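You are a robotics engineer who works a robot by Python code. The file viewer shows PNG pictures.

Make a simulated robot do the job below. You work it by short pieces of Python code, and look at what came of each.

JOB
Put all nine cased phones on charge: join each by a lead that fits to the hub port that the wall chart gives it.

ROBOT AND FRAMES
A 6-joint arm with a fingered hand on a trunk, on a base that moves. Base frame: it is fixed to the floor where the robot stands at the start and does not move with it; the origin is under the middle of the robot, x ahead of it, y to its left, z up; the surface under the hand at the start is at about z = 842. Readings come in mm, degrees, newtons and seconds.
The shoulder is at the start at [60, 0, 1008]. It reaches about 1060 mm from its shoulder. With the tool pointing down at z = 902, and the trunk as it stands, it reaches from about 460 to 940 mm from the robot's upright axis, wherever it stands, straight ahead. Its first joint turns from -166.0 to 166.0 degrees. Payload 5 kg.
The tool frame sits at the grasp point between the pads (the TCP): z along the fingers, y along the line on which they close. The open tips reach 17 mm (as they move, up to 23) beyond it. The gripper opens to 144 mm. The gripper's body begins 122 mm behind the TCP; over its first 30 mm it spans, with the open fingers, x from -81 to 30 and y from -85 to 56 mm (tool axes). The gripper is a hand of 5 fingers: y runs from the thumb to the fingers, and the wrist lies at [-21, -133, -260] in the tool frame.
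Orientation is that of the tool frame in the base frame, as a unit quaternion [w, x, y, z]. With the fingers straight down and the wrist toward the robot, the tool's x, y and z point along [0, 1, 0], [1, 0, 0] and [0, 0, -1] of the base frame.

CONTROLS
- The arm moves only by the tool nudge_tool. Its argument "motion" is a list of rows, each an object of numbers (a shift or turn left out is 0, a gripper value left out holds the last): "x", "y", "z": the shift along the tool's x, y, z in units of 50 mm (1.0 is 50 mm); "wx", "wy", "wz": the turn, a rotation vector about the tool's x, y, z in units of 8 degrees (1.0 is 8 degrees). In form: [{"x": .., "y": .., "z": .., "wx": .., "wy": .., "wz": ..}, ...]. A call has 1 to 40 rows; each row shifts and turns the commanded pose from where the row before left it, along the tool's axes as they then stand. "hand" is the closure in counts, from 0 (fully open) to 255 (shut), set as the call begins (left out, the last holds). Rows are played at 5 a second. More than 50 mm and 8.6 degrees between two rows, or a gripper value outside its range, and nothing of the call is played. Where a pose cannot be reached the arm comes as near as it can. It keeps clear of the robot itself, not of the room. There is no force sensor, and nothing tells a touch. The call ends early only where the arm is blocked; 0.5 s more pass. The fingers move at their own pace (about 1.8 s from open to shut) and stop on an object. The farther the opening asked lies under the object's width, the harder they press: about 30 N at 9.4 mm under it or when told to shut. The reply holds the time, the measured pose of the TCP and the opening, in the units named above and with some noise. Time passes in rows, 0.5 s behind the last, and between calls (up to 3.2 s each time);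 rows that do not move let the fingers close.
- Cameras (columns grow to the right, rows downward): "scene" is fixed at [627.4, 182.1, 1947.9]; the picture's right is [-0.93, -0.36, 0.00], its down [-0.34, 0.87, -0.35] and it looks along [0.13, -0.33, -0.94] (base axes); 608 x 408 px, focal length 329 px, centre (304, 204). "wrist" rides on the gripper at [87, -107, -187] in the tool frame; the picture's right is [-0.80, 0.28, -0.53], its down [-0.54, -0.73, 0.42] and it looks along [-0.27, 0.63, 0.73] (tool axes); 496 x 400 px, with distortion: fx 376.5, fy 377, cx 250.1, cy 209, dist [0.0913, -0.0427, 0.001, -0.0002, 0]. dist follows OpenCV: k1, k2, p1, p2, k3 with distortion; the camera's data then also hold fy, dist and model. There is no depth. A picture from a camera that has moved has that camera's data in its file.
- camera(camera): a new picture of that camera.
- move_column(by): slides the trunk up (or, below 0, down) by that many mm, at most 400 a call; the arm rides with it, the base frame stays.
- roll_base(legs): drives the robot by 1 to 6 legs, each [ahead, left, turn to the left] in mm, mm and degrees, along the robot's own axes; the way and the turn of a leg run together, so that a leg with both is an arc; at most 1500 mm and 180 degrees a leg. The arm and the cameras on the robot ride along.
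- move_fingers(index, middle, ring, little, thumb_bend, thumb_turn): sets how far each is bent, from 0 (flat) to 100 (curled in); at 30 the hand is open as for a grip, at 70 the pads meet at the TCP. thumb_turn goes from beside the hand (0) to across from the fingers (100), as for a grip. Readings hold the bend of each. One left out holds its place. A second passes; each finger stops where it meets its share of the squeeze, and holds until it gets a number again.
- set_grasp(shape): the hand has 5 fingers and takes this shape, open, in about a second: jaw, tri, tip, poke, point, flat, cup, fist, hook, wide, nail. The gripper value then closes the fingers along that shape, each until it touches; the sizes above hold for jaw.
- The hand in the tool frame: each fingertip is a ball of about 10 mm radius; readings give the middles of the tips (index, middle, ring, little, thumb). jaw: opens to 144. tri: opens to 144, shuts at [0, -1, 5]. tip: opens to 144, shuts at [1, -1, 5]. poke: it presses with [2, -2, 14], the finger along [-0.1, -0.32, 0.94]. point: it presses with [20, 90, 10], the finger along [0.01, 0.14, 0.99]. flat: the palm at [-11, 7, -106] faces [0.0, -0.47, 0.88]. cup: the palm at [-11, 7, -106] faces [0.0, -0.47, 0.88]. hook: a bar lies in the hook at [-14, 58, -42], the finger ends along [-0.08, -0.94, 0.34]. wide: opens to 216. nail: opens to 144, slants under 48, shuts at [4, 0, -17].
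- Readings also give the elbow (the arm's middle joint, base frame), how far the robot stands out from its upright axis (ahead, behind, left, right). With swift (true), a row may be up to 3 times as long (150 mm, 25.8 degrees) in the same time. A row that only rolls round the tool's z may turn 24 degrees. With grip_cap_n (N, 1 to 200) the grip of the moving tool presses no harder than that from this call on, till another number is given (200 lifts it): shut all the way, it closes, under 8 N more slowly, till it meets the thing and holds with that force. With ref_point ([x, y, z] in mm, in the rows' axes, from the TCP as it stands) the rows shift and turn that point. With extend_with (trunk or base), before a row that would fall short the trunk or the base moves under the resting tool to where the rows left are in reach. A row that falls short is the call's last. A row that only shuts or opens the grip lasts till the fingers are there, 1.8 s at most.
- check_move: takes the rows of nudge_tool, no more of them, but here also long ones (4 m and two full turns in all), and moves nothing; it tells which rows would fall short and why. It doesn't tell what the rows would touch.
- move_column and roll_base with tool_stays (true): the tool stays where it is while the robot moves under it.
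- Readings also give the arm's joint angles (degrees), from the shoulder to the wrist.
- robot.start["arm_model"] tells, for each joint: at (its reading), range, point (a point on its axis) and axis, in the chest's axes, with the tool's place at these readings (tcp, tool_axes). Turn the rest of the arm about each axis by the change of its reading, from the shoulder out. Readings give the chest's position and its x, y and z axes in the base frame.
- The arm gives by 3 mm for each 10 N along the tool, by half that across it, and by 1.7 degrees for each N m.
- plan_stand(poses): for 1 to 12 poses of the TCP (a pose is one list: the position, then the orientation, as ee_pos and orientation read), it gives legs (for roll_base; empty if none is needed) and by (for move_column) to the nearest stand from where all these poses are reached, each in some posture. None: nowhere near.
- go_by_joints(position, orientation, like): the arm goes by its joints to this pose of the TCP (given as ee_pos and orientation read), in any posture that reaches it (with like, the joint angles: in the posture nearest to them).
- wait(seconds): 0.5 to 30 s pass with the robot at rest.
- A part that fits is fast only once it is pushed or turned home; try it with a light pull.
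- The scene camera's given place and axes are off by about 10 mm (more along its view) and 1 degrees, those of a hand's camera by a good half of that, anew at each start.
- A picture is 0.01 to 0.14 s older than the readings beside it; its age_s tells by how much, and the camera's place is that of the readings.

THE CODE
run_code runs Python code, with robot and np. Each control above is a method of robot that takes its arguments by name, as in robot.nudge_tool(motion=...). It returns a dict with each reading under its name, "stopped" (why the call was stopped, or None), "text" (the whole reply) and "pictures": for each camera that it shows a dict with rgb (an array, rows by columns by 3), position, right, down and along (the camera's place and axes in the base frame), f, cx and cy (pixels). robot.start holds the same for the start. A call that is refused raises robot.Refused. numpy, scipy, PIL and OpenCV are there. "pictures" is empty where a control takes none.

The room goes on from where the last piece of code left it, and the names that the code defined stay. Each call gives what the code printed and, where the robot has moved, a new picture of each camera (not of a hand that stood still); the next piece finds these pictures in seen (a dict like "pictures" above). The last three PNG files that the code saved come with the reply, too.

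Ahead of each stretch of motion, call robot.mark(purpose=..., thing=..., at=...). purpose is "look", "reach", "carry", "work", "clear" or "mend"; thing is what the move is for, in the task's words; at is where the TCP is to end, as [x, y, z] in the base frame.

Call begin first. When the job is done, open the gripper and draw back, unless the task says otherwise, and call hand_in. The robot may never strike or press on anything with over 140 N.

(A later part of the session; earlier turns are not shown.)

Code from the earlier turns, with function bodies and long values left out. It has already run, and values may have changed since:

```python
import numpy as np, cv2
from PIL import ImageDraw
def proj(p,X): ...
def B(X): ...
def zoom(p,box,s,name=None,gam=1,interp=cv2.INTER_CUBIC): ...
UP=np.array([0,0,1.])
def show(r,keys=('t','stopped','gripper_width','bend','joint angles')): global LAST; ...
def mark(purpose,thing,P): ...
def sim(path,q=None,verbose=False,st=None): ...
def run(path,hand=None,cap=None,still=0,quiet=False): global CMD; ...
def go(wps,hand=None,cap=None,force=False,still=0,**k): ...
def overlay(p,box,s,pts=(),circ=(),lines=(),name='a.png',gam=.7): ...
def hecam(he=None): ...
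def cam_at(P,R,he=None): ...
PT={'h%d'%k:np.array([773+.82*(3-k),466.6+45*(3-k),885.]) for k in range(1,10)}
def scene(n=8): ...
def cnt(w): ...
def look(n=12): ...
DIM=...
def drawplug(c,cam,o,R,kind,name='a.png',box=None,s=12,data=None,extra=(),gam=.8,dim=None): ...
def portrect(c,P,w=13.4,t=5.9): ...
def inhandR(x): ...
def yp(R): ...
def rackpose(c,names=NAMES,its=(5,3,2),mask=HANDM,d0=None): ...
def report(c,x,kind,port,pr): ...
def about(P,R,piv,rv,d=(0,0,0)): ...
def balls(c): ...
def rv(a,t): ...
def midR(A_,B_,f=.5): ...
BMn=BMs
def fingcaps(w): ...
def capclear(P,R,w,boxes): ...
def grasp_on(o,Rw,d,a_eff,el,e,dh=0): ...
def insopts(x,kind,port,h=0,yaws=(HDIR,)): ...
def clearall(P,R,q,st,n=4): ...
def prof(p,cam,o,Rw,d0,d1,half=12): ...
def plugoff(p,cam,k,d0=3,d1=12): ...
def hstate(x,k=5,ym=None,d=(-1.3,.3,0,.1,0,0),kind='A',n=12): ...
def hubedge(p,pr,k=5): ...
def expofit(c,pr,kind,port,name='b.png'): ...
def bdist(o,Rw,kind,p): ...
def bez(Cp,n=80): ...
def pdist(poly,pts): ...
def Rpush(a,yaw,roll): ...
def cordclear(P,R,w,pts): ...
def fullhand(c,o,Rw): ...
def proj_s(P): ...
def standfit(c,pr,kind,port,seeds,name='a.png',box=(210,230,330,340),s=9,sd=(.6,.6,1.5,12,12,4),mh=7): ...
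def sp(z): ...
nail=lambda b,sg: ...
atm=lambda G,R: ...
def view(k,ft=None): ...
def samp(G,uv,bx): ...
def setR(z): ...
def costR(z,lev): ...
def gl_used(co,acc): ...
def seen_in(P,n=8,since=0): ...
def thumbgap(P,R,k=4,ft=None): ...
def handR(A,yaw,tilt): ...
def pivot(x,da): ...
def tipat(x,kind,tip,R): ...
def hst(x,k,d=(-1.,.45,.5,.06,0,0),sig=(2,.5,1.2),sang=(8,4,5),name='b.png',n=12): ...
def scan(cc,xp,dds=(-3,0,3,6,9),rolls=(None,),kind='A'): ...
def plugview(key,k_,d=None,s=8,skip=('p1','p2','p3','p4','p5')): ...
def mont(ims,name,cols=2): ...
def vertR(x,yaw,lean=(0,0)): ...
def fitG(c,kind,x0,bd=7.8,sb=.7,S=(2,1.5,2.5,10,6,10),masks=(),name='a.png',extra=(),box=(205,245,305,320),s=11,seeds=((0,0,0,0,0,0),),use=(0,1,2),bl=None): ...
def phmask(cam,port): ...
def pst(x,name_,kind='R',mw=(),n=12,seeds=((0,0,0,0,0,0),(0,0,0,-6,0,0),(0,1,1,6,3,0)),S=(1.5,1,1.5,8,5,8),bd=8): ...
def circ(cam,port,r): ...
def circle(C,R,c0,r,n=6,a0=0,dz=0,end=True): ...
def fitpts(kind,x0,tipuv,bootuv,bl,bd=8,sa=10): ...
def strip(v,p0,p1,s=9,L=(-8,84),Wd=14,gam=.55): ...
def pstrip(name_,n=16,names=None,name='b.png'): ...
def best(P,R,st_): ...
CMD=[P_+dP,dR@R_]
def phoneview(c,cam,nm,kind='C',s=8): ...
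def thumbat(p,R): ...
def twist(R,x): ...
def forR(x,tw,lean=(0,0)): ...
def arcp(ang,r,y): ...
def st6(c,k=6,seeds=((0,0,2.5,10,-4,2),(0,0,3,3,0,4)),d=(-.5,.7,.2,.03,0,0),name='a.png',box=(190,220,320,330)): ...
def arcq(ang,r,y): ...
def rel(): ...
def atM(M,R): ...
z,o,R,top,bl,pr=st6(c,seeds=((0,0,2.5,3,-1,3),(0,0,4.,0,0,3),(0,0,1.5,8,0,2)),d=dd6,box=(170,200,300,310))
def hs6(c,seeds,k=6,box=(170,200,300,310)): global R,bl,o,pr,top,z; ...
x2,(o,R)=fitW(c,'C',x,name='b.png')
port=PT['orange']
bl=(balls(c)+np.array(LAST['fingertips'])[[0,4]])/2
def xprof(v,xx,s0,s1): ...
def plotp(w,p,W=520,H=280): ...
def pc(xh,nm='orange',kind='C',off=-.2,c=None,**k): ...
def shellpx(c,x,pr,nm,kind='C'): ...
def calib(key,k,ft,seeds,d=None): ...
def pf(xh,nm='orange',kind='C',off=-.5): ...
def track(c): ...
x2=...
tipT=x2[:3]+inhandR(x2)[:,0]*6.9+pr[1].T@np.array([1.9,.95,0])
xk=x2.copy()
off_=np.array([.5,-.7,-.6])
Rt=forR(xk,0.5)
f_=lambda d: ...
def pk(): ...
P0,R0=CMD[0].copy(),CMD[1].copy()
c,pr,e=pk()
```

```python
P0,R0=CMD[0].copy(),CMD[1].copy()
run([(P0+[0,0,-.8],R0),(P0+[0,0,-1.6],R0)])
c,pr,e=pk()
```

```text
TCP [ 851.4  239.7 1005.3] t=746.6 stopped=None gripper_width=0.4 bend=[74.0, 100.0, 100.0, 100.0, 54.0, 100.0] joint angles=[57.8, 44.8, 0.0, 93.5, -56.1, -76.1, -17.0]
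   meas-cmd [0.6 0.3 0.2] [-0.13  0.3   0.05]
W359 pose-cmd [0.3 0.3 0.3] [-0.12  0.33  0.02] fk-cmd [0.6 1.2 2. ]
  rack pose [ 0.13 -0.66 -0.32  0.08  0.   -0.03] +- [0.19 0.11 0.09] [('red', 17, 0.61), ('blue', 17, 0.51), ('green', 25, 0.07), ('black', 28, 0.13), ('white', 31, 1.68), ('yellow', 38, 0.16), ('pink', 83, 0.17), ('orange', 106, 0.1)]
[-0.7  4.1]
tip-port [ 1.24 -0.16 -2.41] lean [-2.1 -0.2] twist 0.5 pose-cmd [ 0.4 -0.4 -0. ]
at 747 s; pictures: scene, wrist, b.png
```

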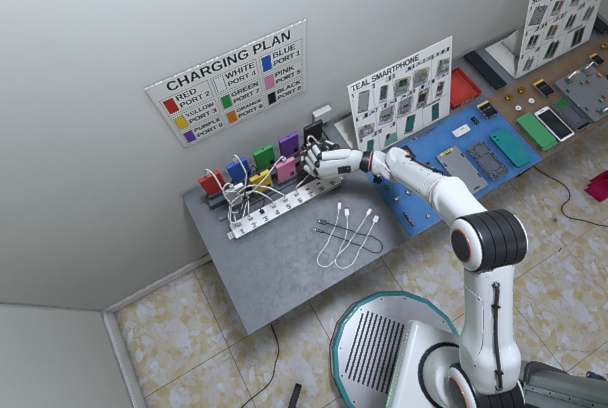

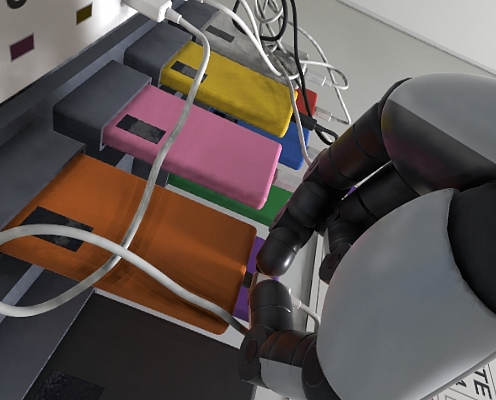

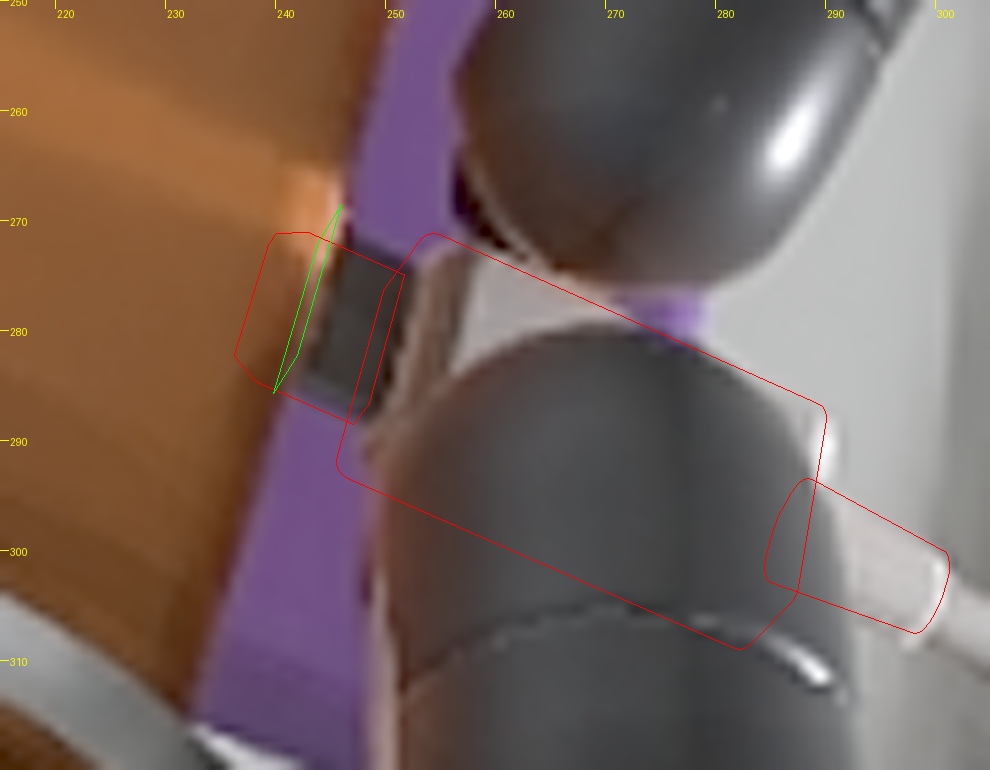

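```python
P0,R0=CMD[0].copy(),CMD[1].copy(); piv=port
run([about(P0,R0,piv,[0,0,w_],np.array([dx_,dy_,-dz_])) for dz_,w_,dx_,dy_ in((0,2,-.6,0),(0,-2,-1.1,0),(.1,1.5,-1.3,0),(.2,0,-1.3,0))])
xq=xk.copy(); xq[:3]-=inhandR(xk)[:,0]*1.0
c,x,pr,e=pc(xq,off=.8,back=3,sig=(2,.3,2),sang=(6,1.5,1),shifts=(0,-1,1),box=(215,250,305,320))
```

```text
TCP [ 849.6  238.7 1005.4] t=747.8 stopped=None gripper_width=0.0 bend=[74.0, 100.0, 100.0, 100.0, 54.0, 100.0] joint angles=[57.8, 44.7, 0.0, 93.9, -55.9, -76.0, -17.5]
   meas-cmd [ 0.1 -0.7  0.5] [-0.22  0.27 -0.01]
W360 pose-cmd [ 0.4 -0.8 -0.2] [-0.26  0.26 -0.02] fk-cmd [0.6 1.  0.9]
  rack pose [ 0.28  0.62  0.34  0.05 -0.03 -0.  ] +- [0.19 0.11 0.09] [('red', 17, 0.59), ('blue', 17, 0.63), ('green', 25, 0.05), ('black', 29, 0.07), ('white', 31, 1.45), ('yellow', 38, 0.2), ('pink', 83, 0.21), ('orange', 105, 0.1)]
   fit 32.2 [ 6.6 -2.  -1.1 10.  -3.1  6.9] tip [13.4 -2.4  0.1]
tip-port [ 1.41  0.95 -0.65] lean [-4.7 -2.3] twist 0.8 pose-cmd [ 0.7 -0.2  0.1]
   ym -1.8 boxdist [12.3, 14.0]
at 748 s; pictures: scene, wrist, b.png
```

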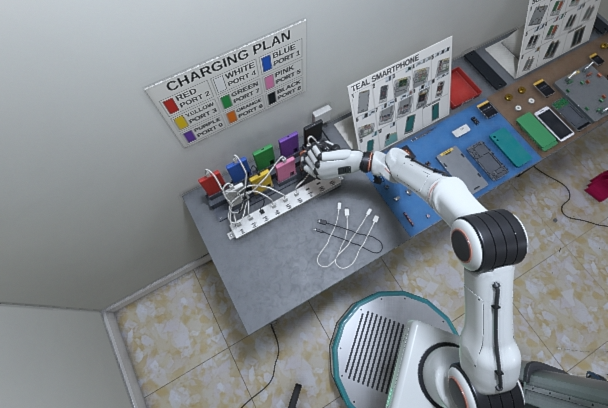

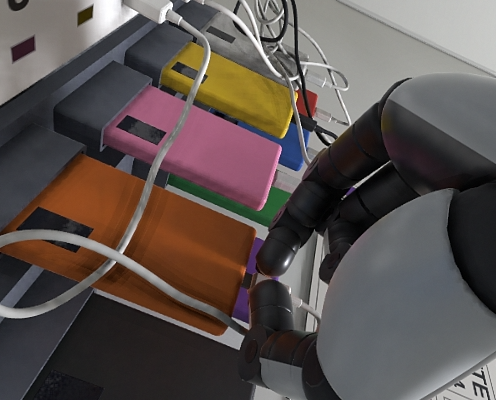

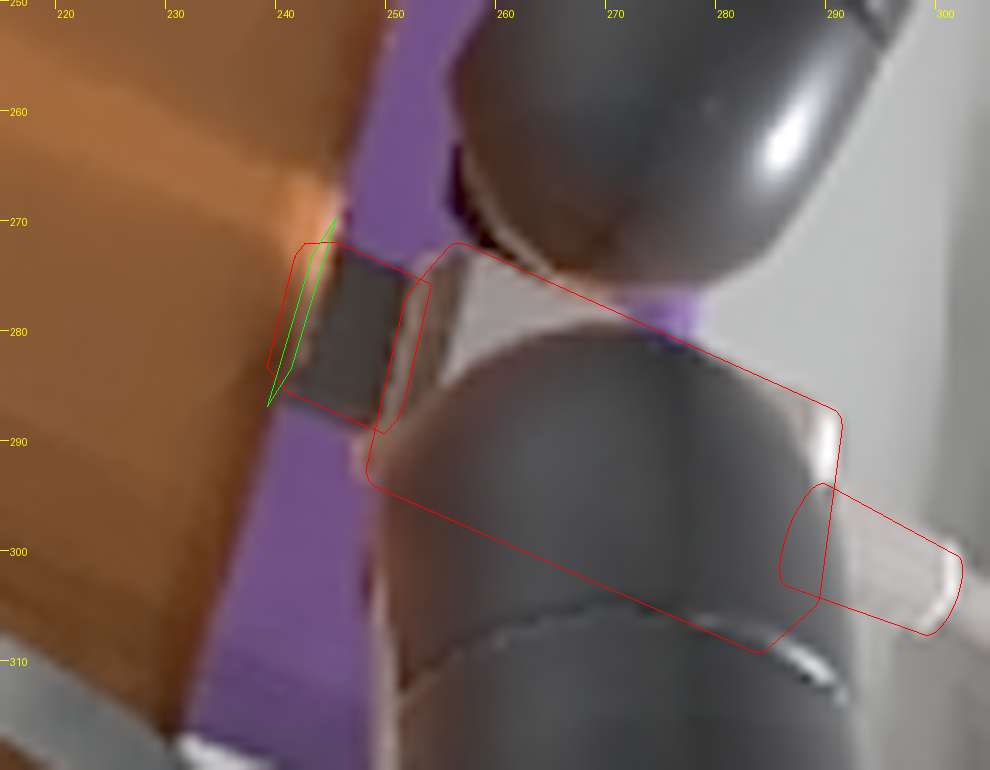

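```python
P0,R0=CMD[0].copy(),CMD[1].copy(); piv=port
run([about(P0,R0,piv,[rx_,ry_,w_],np.array([dx_,dy_,-dz_])) for dz_,rx_,ry_,w_,dx_,dy_ in((0,0,-1.5,2,-.4,0),(0,0,-3,-2,-.7,0),(.2,0,-3,2,-.8,0),(.4,0,-3,0,-.8,0))])
def expo(c,pr,nm='orange',name='a.png'):
    cm=cam_at(*pr); P0=PT[nm]; a=proj(cm,B(P0)); b=proj(cm,B(P0+UP*30)); k=np.linalg.norm(b-a)/30
    im=strip(c,a,b,s=12,L=(-8,80),Wd=18,gam=.6); dr=ImageDraw.Draw(im); dr.line([(0,im.height/2),(im.width,im.height/2)],fill='red'); dr.line([(96,0),(96,im.height)],fill='lime')
    for mm in range(0,42): dr.line([(96+mm*k*12,im.height-(16 if mm%5==0 else 8)),(96+mm*k*12,im.height)],fill='cyan')
    for mm in (6.9,30.2): dr.line([(96+mm*k*12,0),(96+mm*k*12,im.height)],fill='cyan')
    if name: im.save(name)
    return im
c0,pr0=c,pr
c=look(16); pr=rackpose(c); v_=view('W353'); mont([expo(v_,rackpose(v_),name=None),expo(c0,pr0,name=None),expo(c,pr,name=None)],'a.png',cols=1)
```

```text
TCP [ 848.9  239.3 1003.8] t=748.9 stopped=None gripper_width=0.0 bend=[74.0, 100.0, 100.0, 100.0, 54.0, 100.0] joint angles=[58.1, 45.5, 0.0, 94.6, -52.9, -78.5, -20.9]
   meas-cmd [ 0.8 -0.  -0.9] [-0.38  0.28  0.11]
W361 pose-cmd [ 0.6 -0.5 -0.6] [-0.3   0.31  0.13] fk-cmd [0.6 0.1 1.4]
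  rack pose [ 0.22  0.16  1.    0.09 -0.02  0.02] +- [0.18 0.11 0.09] [('red', 16, 0.59), ('blue', 20, 0.31), ('green', 26, 0.06), ('black', 32, 0.08), ('white', 31, 1.81), ('yellow', 38, 0.15), ('pink', 81, 0.22), ('orange', 106, 0.08)]
  rack pose [ 0.69  0.29  1.08  0.07 -0.   -0.  ] +- [0.25 0.17 0.08] [('red', 28, 0.31), ('blue', 25, 0.13), ('green', 27, 0.09), ('purple', 4, 0.22), ('white', 33, 0.92), ('yellow', 40, 0.13), ('pink', 81, 0.11), ('orange', 56, 0.2)]
at 749 s; pictures: scene, wrist, a.png
```

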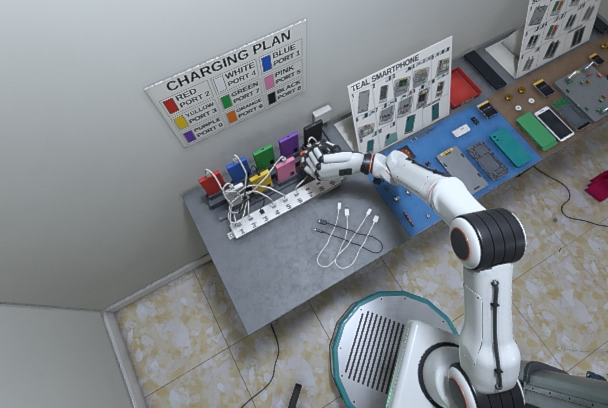

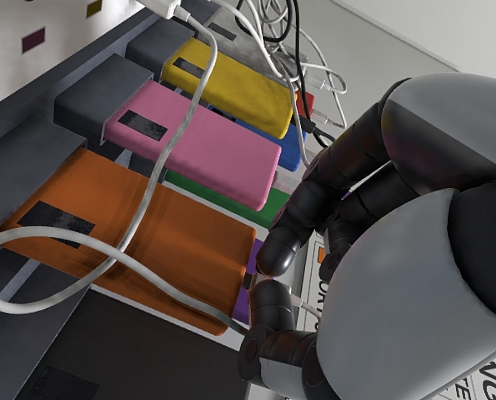

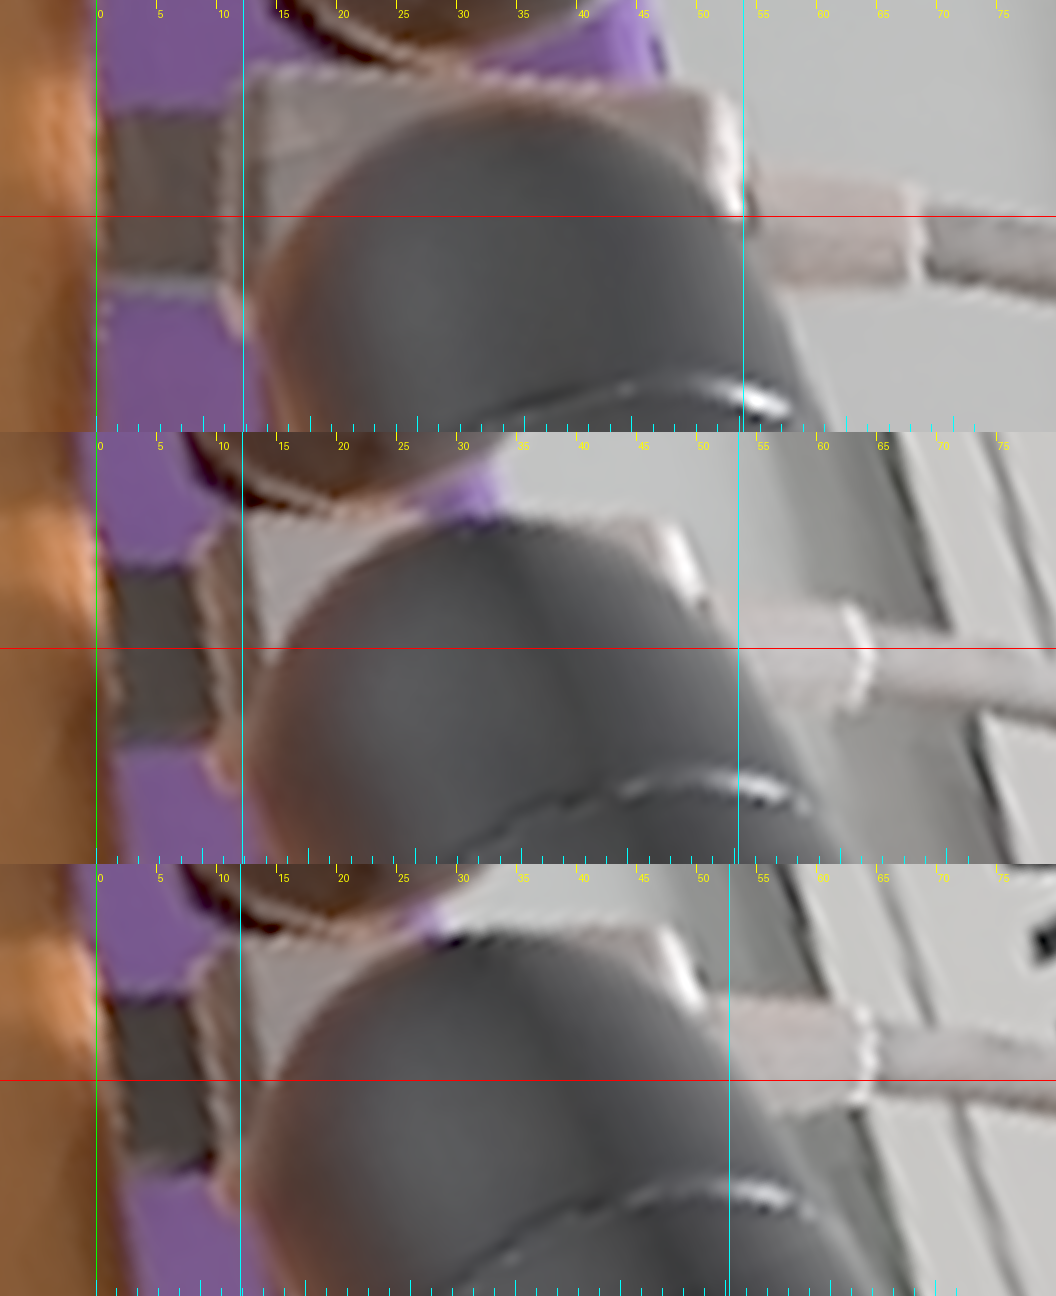

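```python
P0,R0=CMD[0].copy(),CMD[1].copy(); piv=port-UP*.5
run([about(P0,R0,piv,[rx_,ry_,w_],np.array([dx_,dy_,-dz_])) for dz_,rx_,ry_,w_,dx_,dy_ in((0,1.5,0,1.5,-.3,0),(0,3.2,0,-1.5,-.6,0),(.2,4.5,0,1.5,-.7,0),(.4,4.5,0,0,-.7,0))])
c0,pr0=c,pr
c=look(16); pr=rackpose(c); mont([expo(c0,pr0,name=None),expo(c,pr,name=None)],'a.png',cols=1)
```

```text
TCP [ 846.6  237.9 1005.4] t=750.2 stopped=None gripper_width=0.0 bend=[74.0, 100.0, 100.0, 100.0, 54.0, 100.0] joint angles=[58.6, 47.1, 0.0, 94.2, -49.4, -82.5, -18.1]
   meas-cmd [-0.8 -0.5  0.9] [-0.29  0.25 -0.04]
W362 pose-cmd [-0.1 -1.4  0.9] [-0.27  0.22 -0.14] fk-cmd [0.4 0.4 0.5]
  rack pose [ 0.71  0.74 -0.69  0.07 -0.01 -0.01] +- [0.19 0.13 0.11] [('red', 15, 0.58), ('blue', 19, 0.63), ('green', 35, 0.07), ('black', 29, 0.03), ('white', 32, 1.34), ('yellow', 40, 0.12), ('pink', 84, 0.32), ('orange', 76, 0.23)]
at 750 s; pictures: scene, wrist, a.png
```

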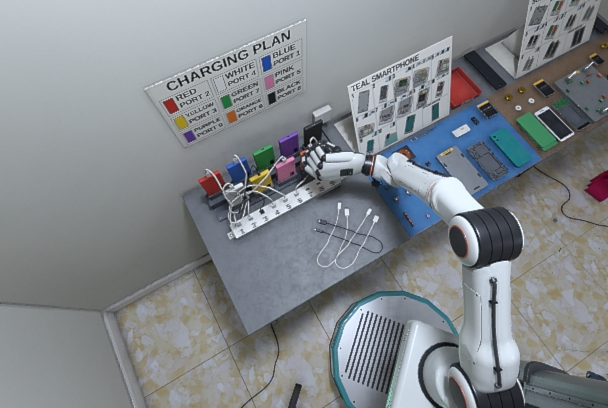

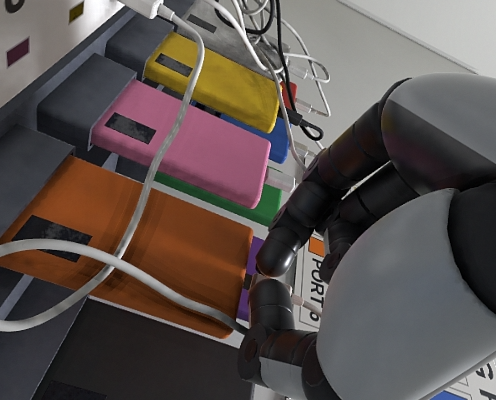

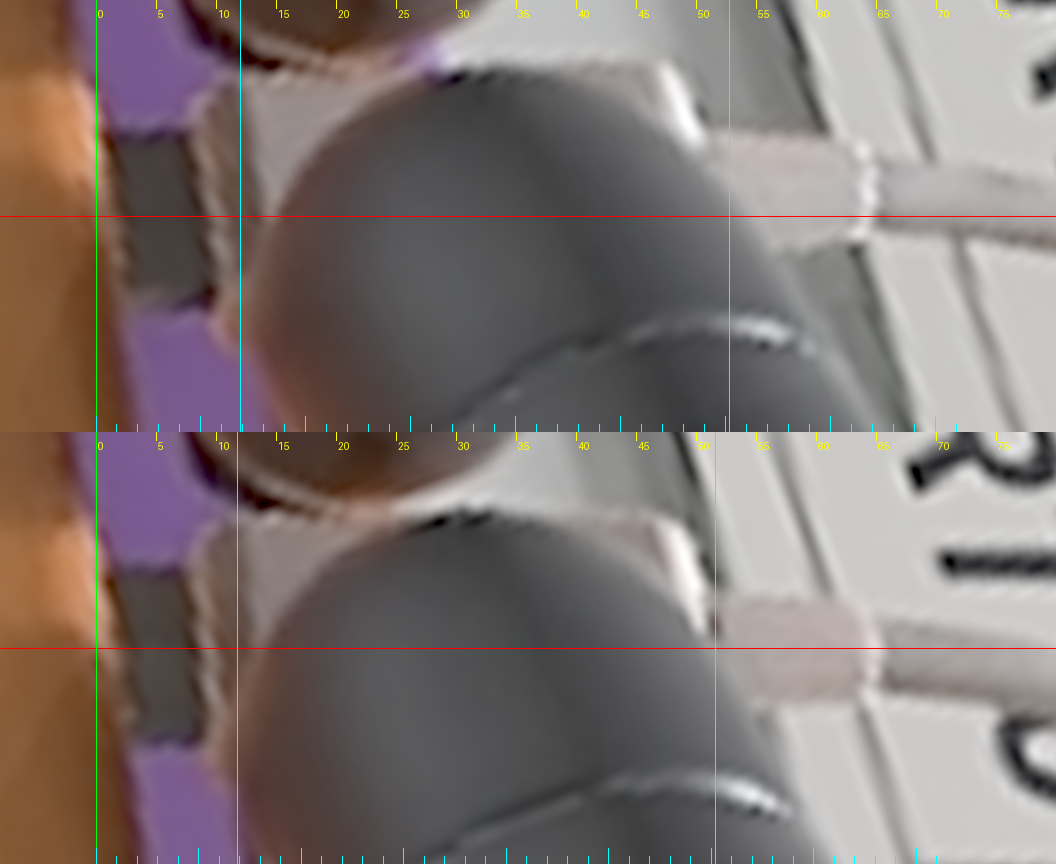

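```python
P0,R0=CMD[0].copy(),CMD[1].copy(); piv=port-UP*.5
path=[about(P0,R0,piv,[rx_,0,w_],np.array([0,0,-dz_])) for dz_,rx_,w_ in((0,-.5,-3),(.1,-1,-6),(.3,-1.5,-8))]
print(sim(path)); run(path)
c0,pr0=c,pr
c=look(16); pr=rackpose(c); mont([expo(c0,pr0,name=None),expo(c,pr,name=None)],'a.png',cols=1)
```

```text
sim: rows 3 err 0.0 jump 3 margin 46 q5 76..80 clear 19 ('knuckle', 'front') q [ 56.  43.   0. 101. -41. -76. -27.]
(True, array([ 55.88,  43.48,   0.  , 101.06, -41.39, -75.94, -27.27]))
TCP [ 847.4  237.  1005.1] t=751.2 stopped=None gripper_width=0.0 bend=[74.0, 100.0, 100.0, 100.0, 54.0, 100.0] joint angles=[55.8, 43.4, 0.0, 100.9, -41.6, -75.4, -27.5]
   meas-cmd [-0.4 -1.4  1. ] [-0.27  0.05 -0.07]
W363 pose-cmd [-0.4 -1.3  0.3] [-0.31  0.03 -0.13] fk-cmd [0.9 0.3 1. ]
  rack pose [ 1.44  0.83  0.17  0.07 -0.04  0.05] +- [0.22 0.1  0.1 ] [('red', 22, 0.37), ('blue', 27, 0.46), ('green', 15, 0.07), ('purple', 22, 0.06), ('black', 3, 0.43), ('white', 39, 0.99), ('yellow', 46, 0.1), ('pink', 61, 0.14), ('orange', 101, 0.17)]
at 751 s; pictures: scene, wrist, a.png
```

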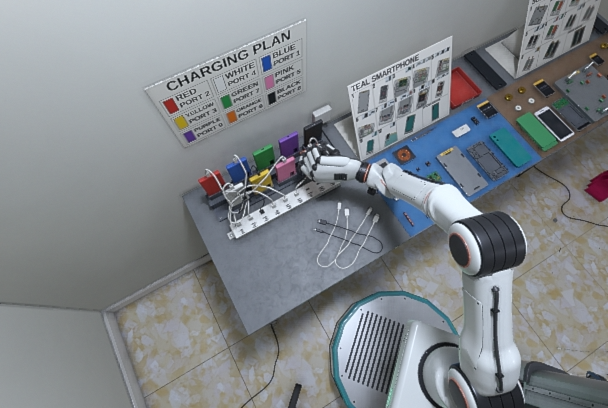

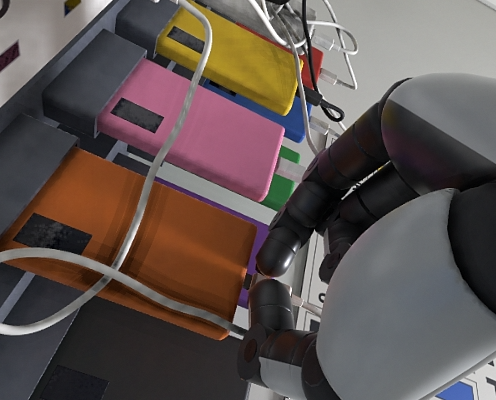

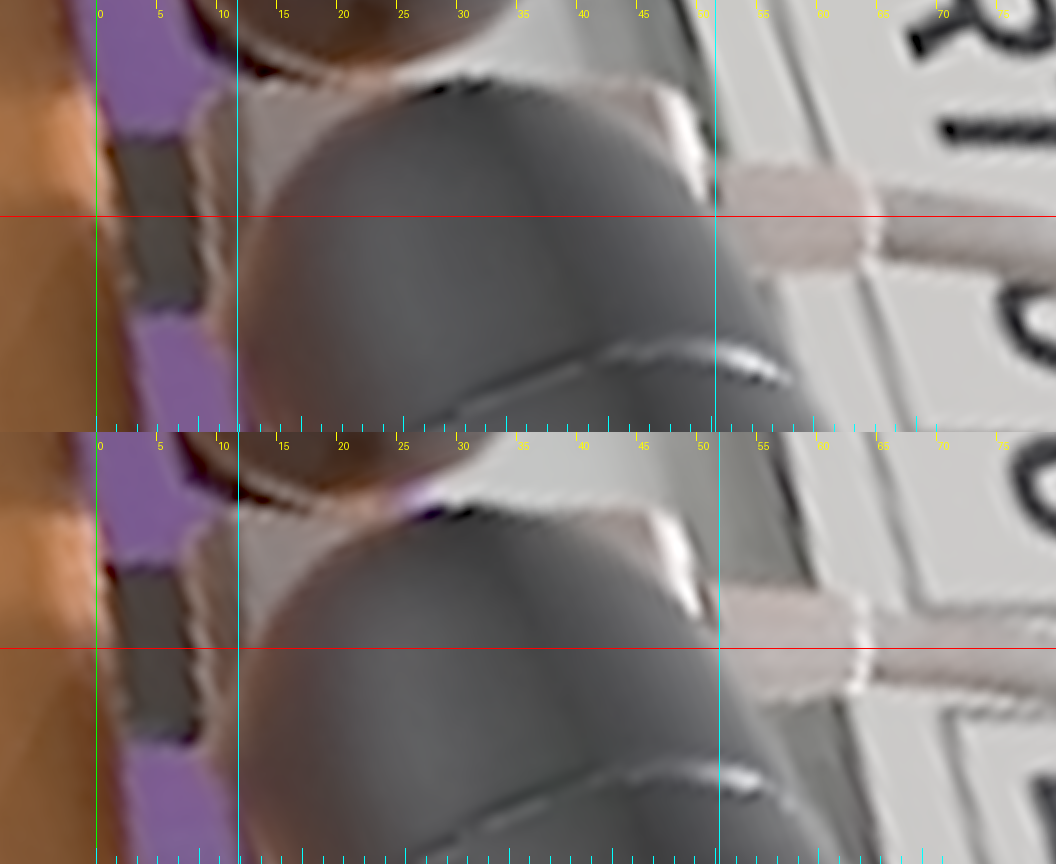

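```python
P0,R0=CMD[0].copy(),CMD[1].copy(); piv=port-UP*1
run([about(P0,R0,piv,[0,0,w_],np.array([0,0,-dz_])) for dz_,w_ in((.3,2),(.6,4),(.9,1),(1.2,2.5))])
c0,pr0=c,pr
c=look(16); pr=rackpose(c); mont([expo(c0,pr0,name=None),expo(c,pr,name=None)],'a.png',cols=1); print(balls(c0),balls(c))
```

```text
TCP [ 847.3  237.1 1004.7] t=752.2 stopped=None gripper_width=0.0 bend=[74.0, 100.0, 100.0, 100.0, 54.0, 100.0] joint angles=[56.6, 44.3, 0.0, 99.1, -44.4, -76.9, -25.4]
   meas-cmd [-0.3 -1.4  1.8] [-0.42 -0.16 -0.27]
W364 pose-cmd [-0.2 -1.5  1.9] [-0.43 -0.08 -0.22] fk-cmd [1.2 0.5 2. ]
  rack pose [ 1.32  1.2  -0.7   0.04 -0.01  0.01] +- [0.25 0.12 0.11] [('red', 21, 0.46), ('blue', 22, 0.45), ('green', 33, 0.06), ('white', 24, 0.91), ('yellow', 45, 0.09), ('pink', 64, 0.12), ('orange', 70, 0.15)]
[[  5.25   8.39 -15.5 ]
 [  2.2  -14.84 -17.5 ]] [[  5.25   8.42 -15.5 ]
 [  2.15 -14.76 -17.5 ]]
at 752 s; pictures: scene, wrist, a.png
```

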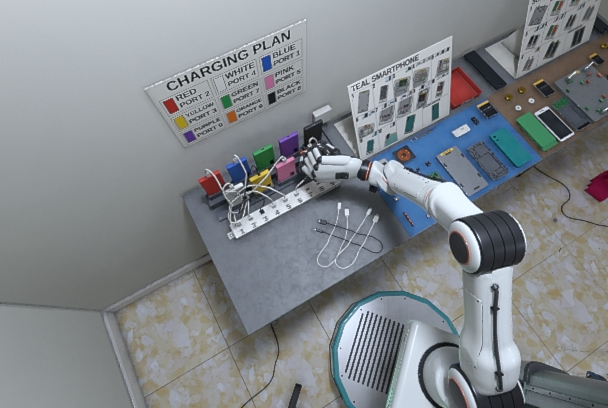

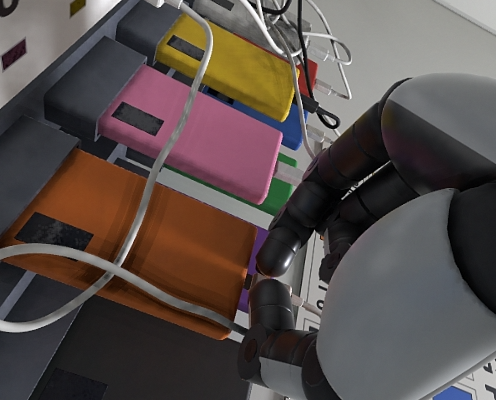

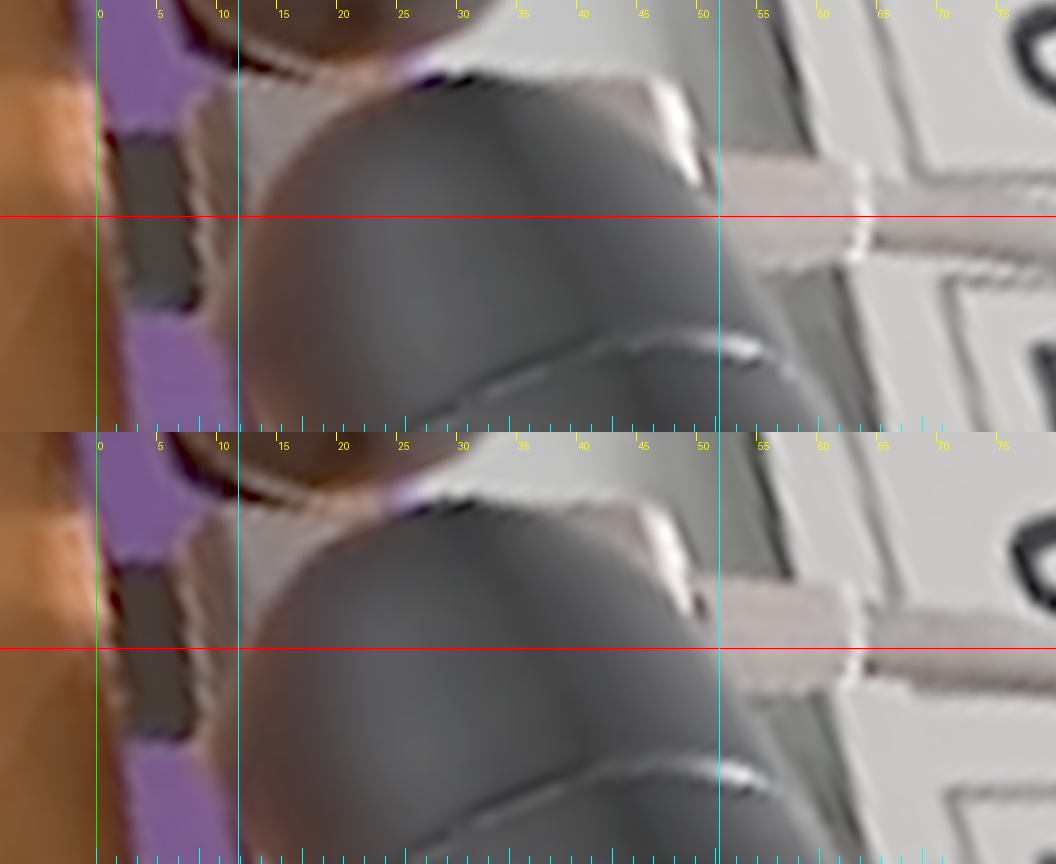

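```python
P0,R0=CMD[0].copy(),CMD[1].copy(); piv=port-UP*1.5
run([about(P0,R0,piv,[0,0,w_],np.array([0,0,-dz_])) for dz_,w_ in((.4,2),(.8,-1.5),(1.2,1.5),(1.5,0))])
c0,pr0=c,pr
c=look(16); pr=rackpose(c); mont([expo(c0,pr0,name=None),expo(c,pr,name=None)],'a.png',cols=1); print(balls(c),(pr[0]-CMD[0]).round(1))
```

```text
TCP [ 847.5  238.6 1001.8] t=753.4 stopped=None gripper_width=0.0 bend=[74.0, 100.0, 100.0, 100.0, 54.0, 100.0] joint angles=[56.8, 44.5, 0.0, 98.8, -45.0, -77.1, -24.7]
   meas-cmd [-0.1  0.1  0.4] [-0.4   0.33  0.11]
W365 pose-cmd [ 0.4 -0.9  0.1] [-0.4   0.41  0.03] fk-cmd [ 0.7 -0.1  2. ]
  rack pose [ 0.9  -1.38 -0.03  0.11 -0.   -0.06] +- [0.23 0.12 0.14] [('red', 21, 0.61), ('blue', 22, 0.99), ('green', 31, 0.08), ('white', 23, 0.91), ('yellow', 44, 0.15), ('pink', 86, 0.15), ('orange', 61, 0.09)]
[[  5.44   5.83 -15.5 ]
 [  1.7  -12.69 -17.5 ]] [ 1.3 -2.3  0.1]
at 754 s; pictures: scene, wrist, a.png
```

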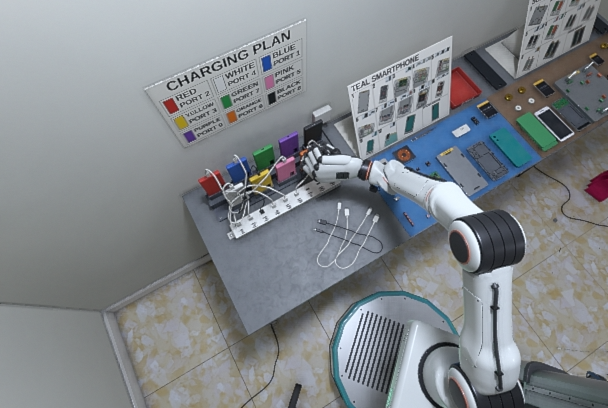

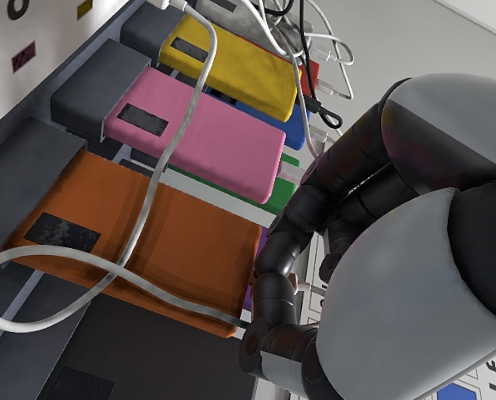

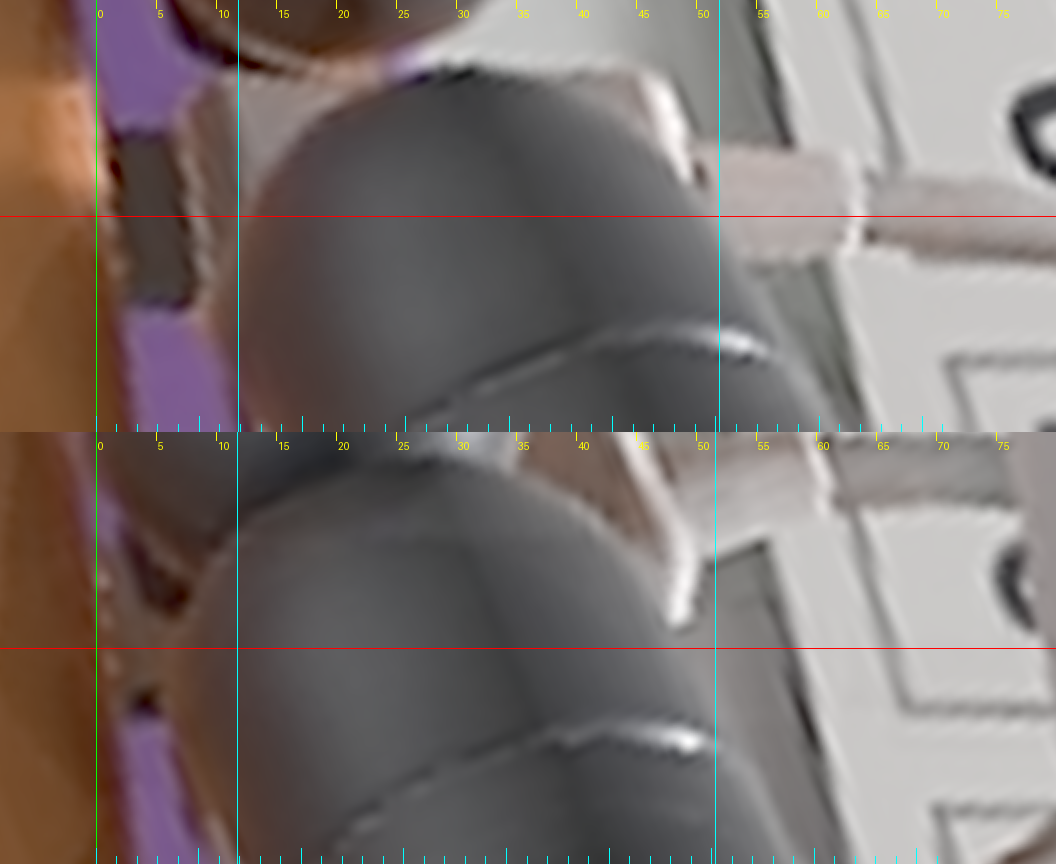

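```python
c=look(24); pr=rackpose(c); cam=cam_at(*pr)
overlay(c,(225,235,335,335),10,lines=[portrect(cam,port,9.6,3.7)],name='a.png',gam=.55)
s=scene(16); m=proj(s,B(port)).astype(int); zoom(s,(m[0]-45,m[1]-40,m[0]+55,m[1]+50),10,'b.png',gam=.8); print(LAST['fingertips'])
```

```text
W366 pose-cmd [ 0.4 -0.9  0.1] [-0.4   0.41  0.03] fk-cmd [ 0.7 -0.1  2. ]
  rack pose [ 0.91 -1.35 -0.    0.11 -0.01 -0.06] +- [0.23 0.12 0.14] [('red', 21, 0.55), ('blue', 22, 1.02), ('green', 31, 0.08), ('white', 23, 0.95), ('yellow', 44, 0.15), ('pink', 86, 0.14), ('orange', 61, 0.09)]
[[4.8, 9.9, -15.5], [-12.4, -2.5, -82.6], [-35.2, -6.4, -92.7], [-51.2, -8.0, -100.4], [0.9, -15.0, -17.5]]
at 754 s; pictures: a.png, b.png
```

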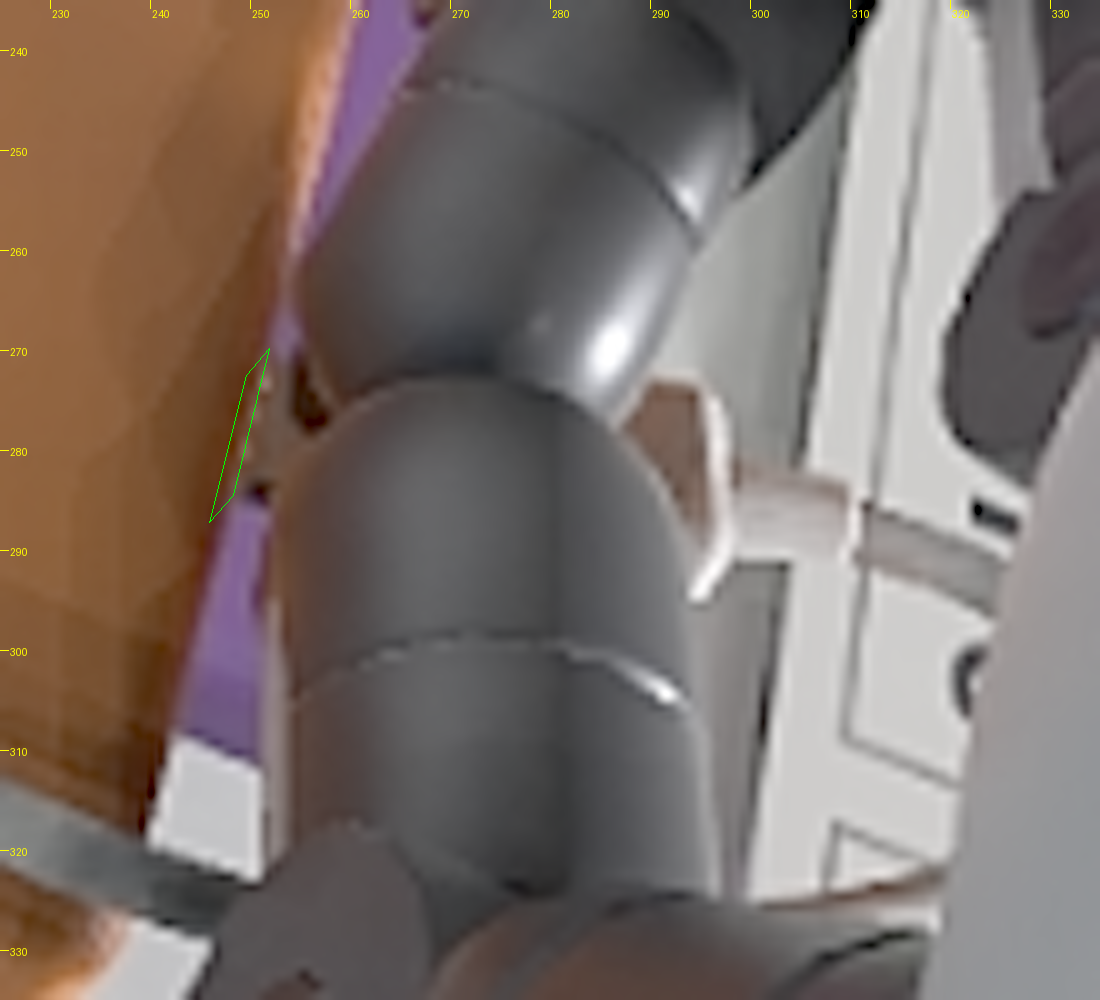

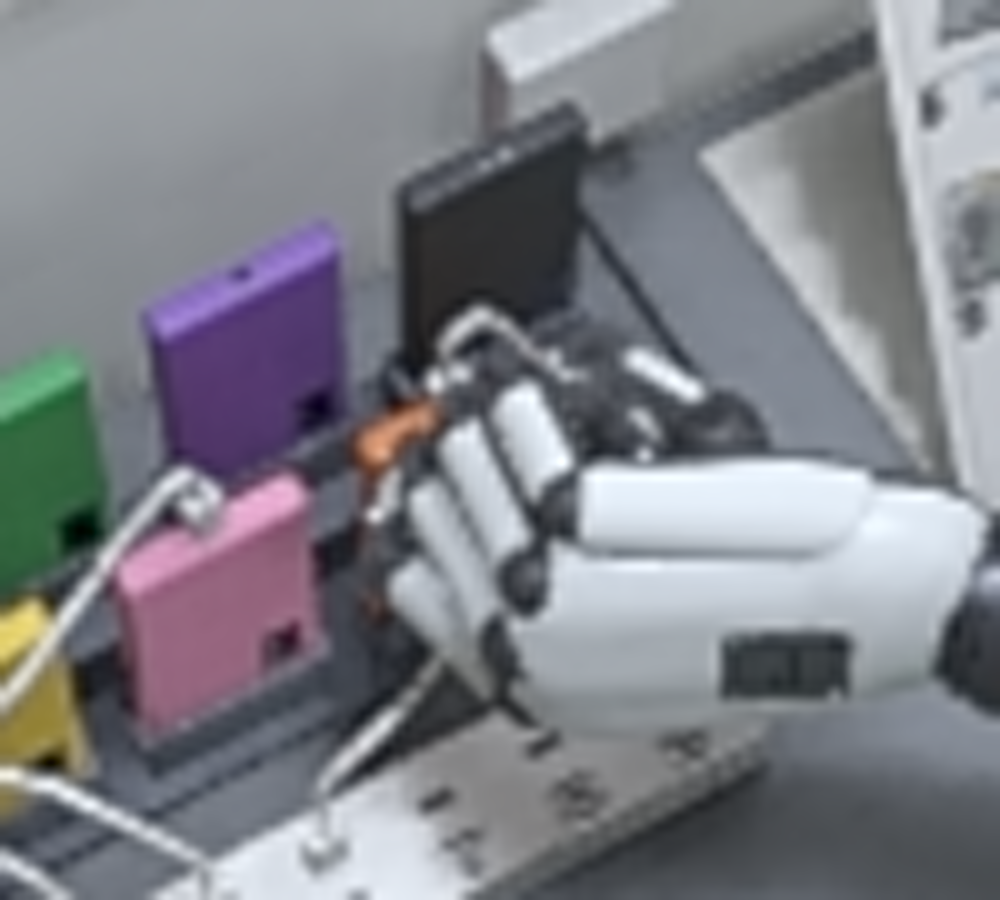

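```python
P0,R0=CMD[0].copy(),CMD[1].copy(); M0=P0+R0@BMn; print(yp(R0),(M0-port).round(1))
R1=handR(32,-8,3); M1=port+np.array([-11.5,2.,22.5])
path=[atM(M0+UP*.5,R0)]+[atM(M0+(M1-M0)*np.array([g_,f,f]),midR(R0,R1,f)) for f,g_ in ((.12,0),(.35,.1),(.62,.4),(.86,.8),(1,1))]
print(sim(path)); mark('mend','phone plug of the lead for the orange phone',path[-1][0])
run(path,hand=cnt(15),cap=13)
def ps(nm,seeds,kind='C',box=(195,230,325,330),sd=(.5,.5,1.,14,14,4)):
    global c,z,o,R,top,bl,pr
    c=look(16); pr=rackpose(c); port=PT[nm]; z,o,R=standfit(c,pr,kind,port,seeds,box=box,s=8,sd=sd); top=o-R[:,0]*DIM[kind]['Lb']; bl=balls(c)@pr[1].T+pr[0]
    print('top-port',(top-port).round(1),'balls-top',(bl-top).round(1).tolist(),'in plug frame',[(R.T@(b-top)).round(1).tolist() for b in bl],'mid',(bl.mean(0)-port).round(1))
ps('orange',((0,0,1.8,0,0,0),(0,0,1.5,-10,10,0),(0,0,1.5,12,-8,0),(0,0,1.5,-15,-5,0)))
```

```text
[ 1. 11.  4.] [-15.3   0.8   8.5]
  sim: rows 6 err 0.0 jump 7 margin 47 q5 51..78 clear 20 ('knuckle', 'front') q [ 53.  36.   0.  98. -65. -51.  -3.]
(True, array([ 52.71,  35.67,   0.  ,  97.86, -64.58, -51.29,  -3.01]))
TCP [ 850.4  236.8 1007.8] t=756.2 stopped=None gripper_width=15.7 bend=[73.0, 93.0, 95.0, 96.0, 52.0, 100.0] joint angles=[52.7, 35.8, 0.0, 97.6, -64.9, -51.1, -2.9]
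   meas-cmd [-0.2 -0.4 -1.5] [-0.23  0.12  0.19]
W367 pose-cmd [-0.2 -0.6 -2.2] [-0.2   0.17  0.15] fk-cmd [0.4 0.1 0.1]
  rack pose [ 1.03  0.17  0.85  0.07 -0.05 -0.04] +- [0.21 0.07 0.09] [('red', 39, 0.22), ('blue', 47, 0.16), ('green', 24, 0.11), ('purple', 16, 0.13), ('black', 4, 0.06), ('white', 30, 0.91), ('yellow', 71, 0.11), ('pink', 76, 0.21), ('orange', 101, 0.11)]
  stand [(np.float64(41.1), [0.0, -0.2, 2.0, -9.3, -5.0, 0.5]), (np.float64(41.0), [0.0, -0.1, 2.0, -9.3, -5.0, 0.4]), (np.float64(37.6), [0.0, -0.1, 2.1, 5.7, 0.7, 0.6])]
top-port [-4.9 -2.8 27.7] balls-top [[-2.9, 23.3, -6.5], [-9.3, -12.6, -7.1]] in plug frame [[8.0, 22.6, -4.3], [4.4, -13.2, -10.1]] mid [-11.    2.5  20.9]
at 756 s; pictures: scene, wrist, a.png
```

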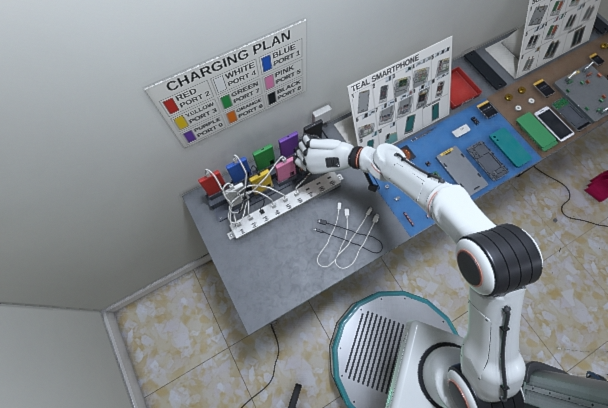

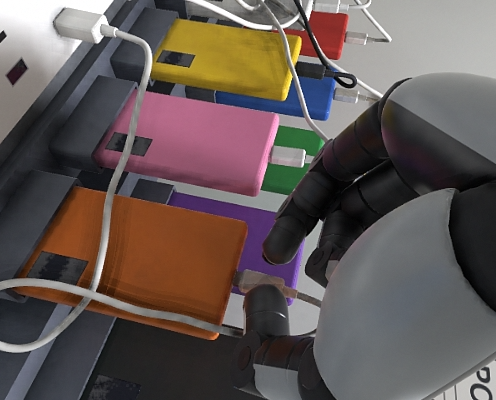

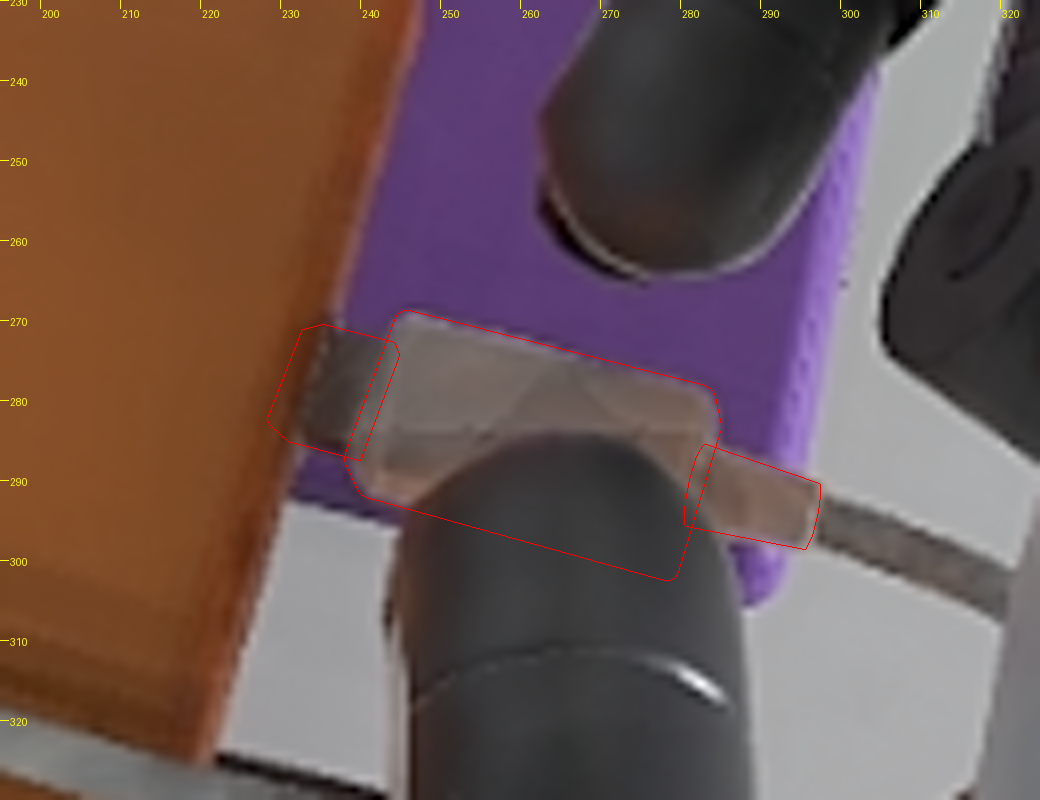

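```python
P0,R0=CMD[0].copy(),CMD[1].copy(); M0=P0+R0@BMn
R2=handR(32,-5,4)
run([atM(M0+[1.5,-2,.4],midR(R0,R2,.2)),atM(M0+[5,-4,1],midR(R0,R2,.6)),atM(M0+[8,-4.6,1.5],R2)])
ps('orange',((0,0,2,-9,-5,0),(0,0,2,0,-3,0),(0,0,1.8,8,-3,0),(0,0,1.5,-5,-10,0)))
```

```text
TCP [ 859.2  233.6 1009.2] t=757.1 stopped=None gripper_width=15.7 bend=[73.0, 93.0, 95.0, 96.0, 52.0, 100.0] joint angles=[54.0, 38.1, 0.0, 93.8, -68.1, -54.9, 1.6]
   meas-cmd [ 0.6  0.  -1.7] [-0.01  0.39 -0.34]
W368 pose-cmd [ 0.3 -0.3 -2.4] [-0.02  0.36 -0.34] fk-cmd [ 0.1 -0.  -1. ]
  rack pose [ 0.24  0.19  0.59  0.03 -0.06  0.01] +- [0.2  0.09 0.09] [('red', 38, 0.19), ('blue', 45, 0.24), ('green', 28, 0.11), ('purple', 19, 0.09), ('black', 6, 0.02), ('white', 29, 0.42), ('yellow', 52, 0.15), ('pink', 69, 0.15), ('orange', 104, 0.13)]
  stand [(np.float64(43.6), [0.0, -0.2, 2.1, -3.1, -7.8, 0.6]), (np.float64(43.6), [0.0, -0.2, 2.1, -3.1, -7.8, 0.6]), (np.float64(43.6), [0.0, -0.2, 2.1, -3.1, -7.8, 0.5])]
top-port [-1.6 -4.3 27.8] balls-top [[0.7, 20.7, -5.1], [-4.2, -15.6, -6.6]] in plug frame [[7.9, 19.9, 0.2], [4.2, -16.3, -4.4]] mid [-3.4 -1.7 22. ]
at 758 s; pictures: scene, wrist, a.png
```

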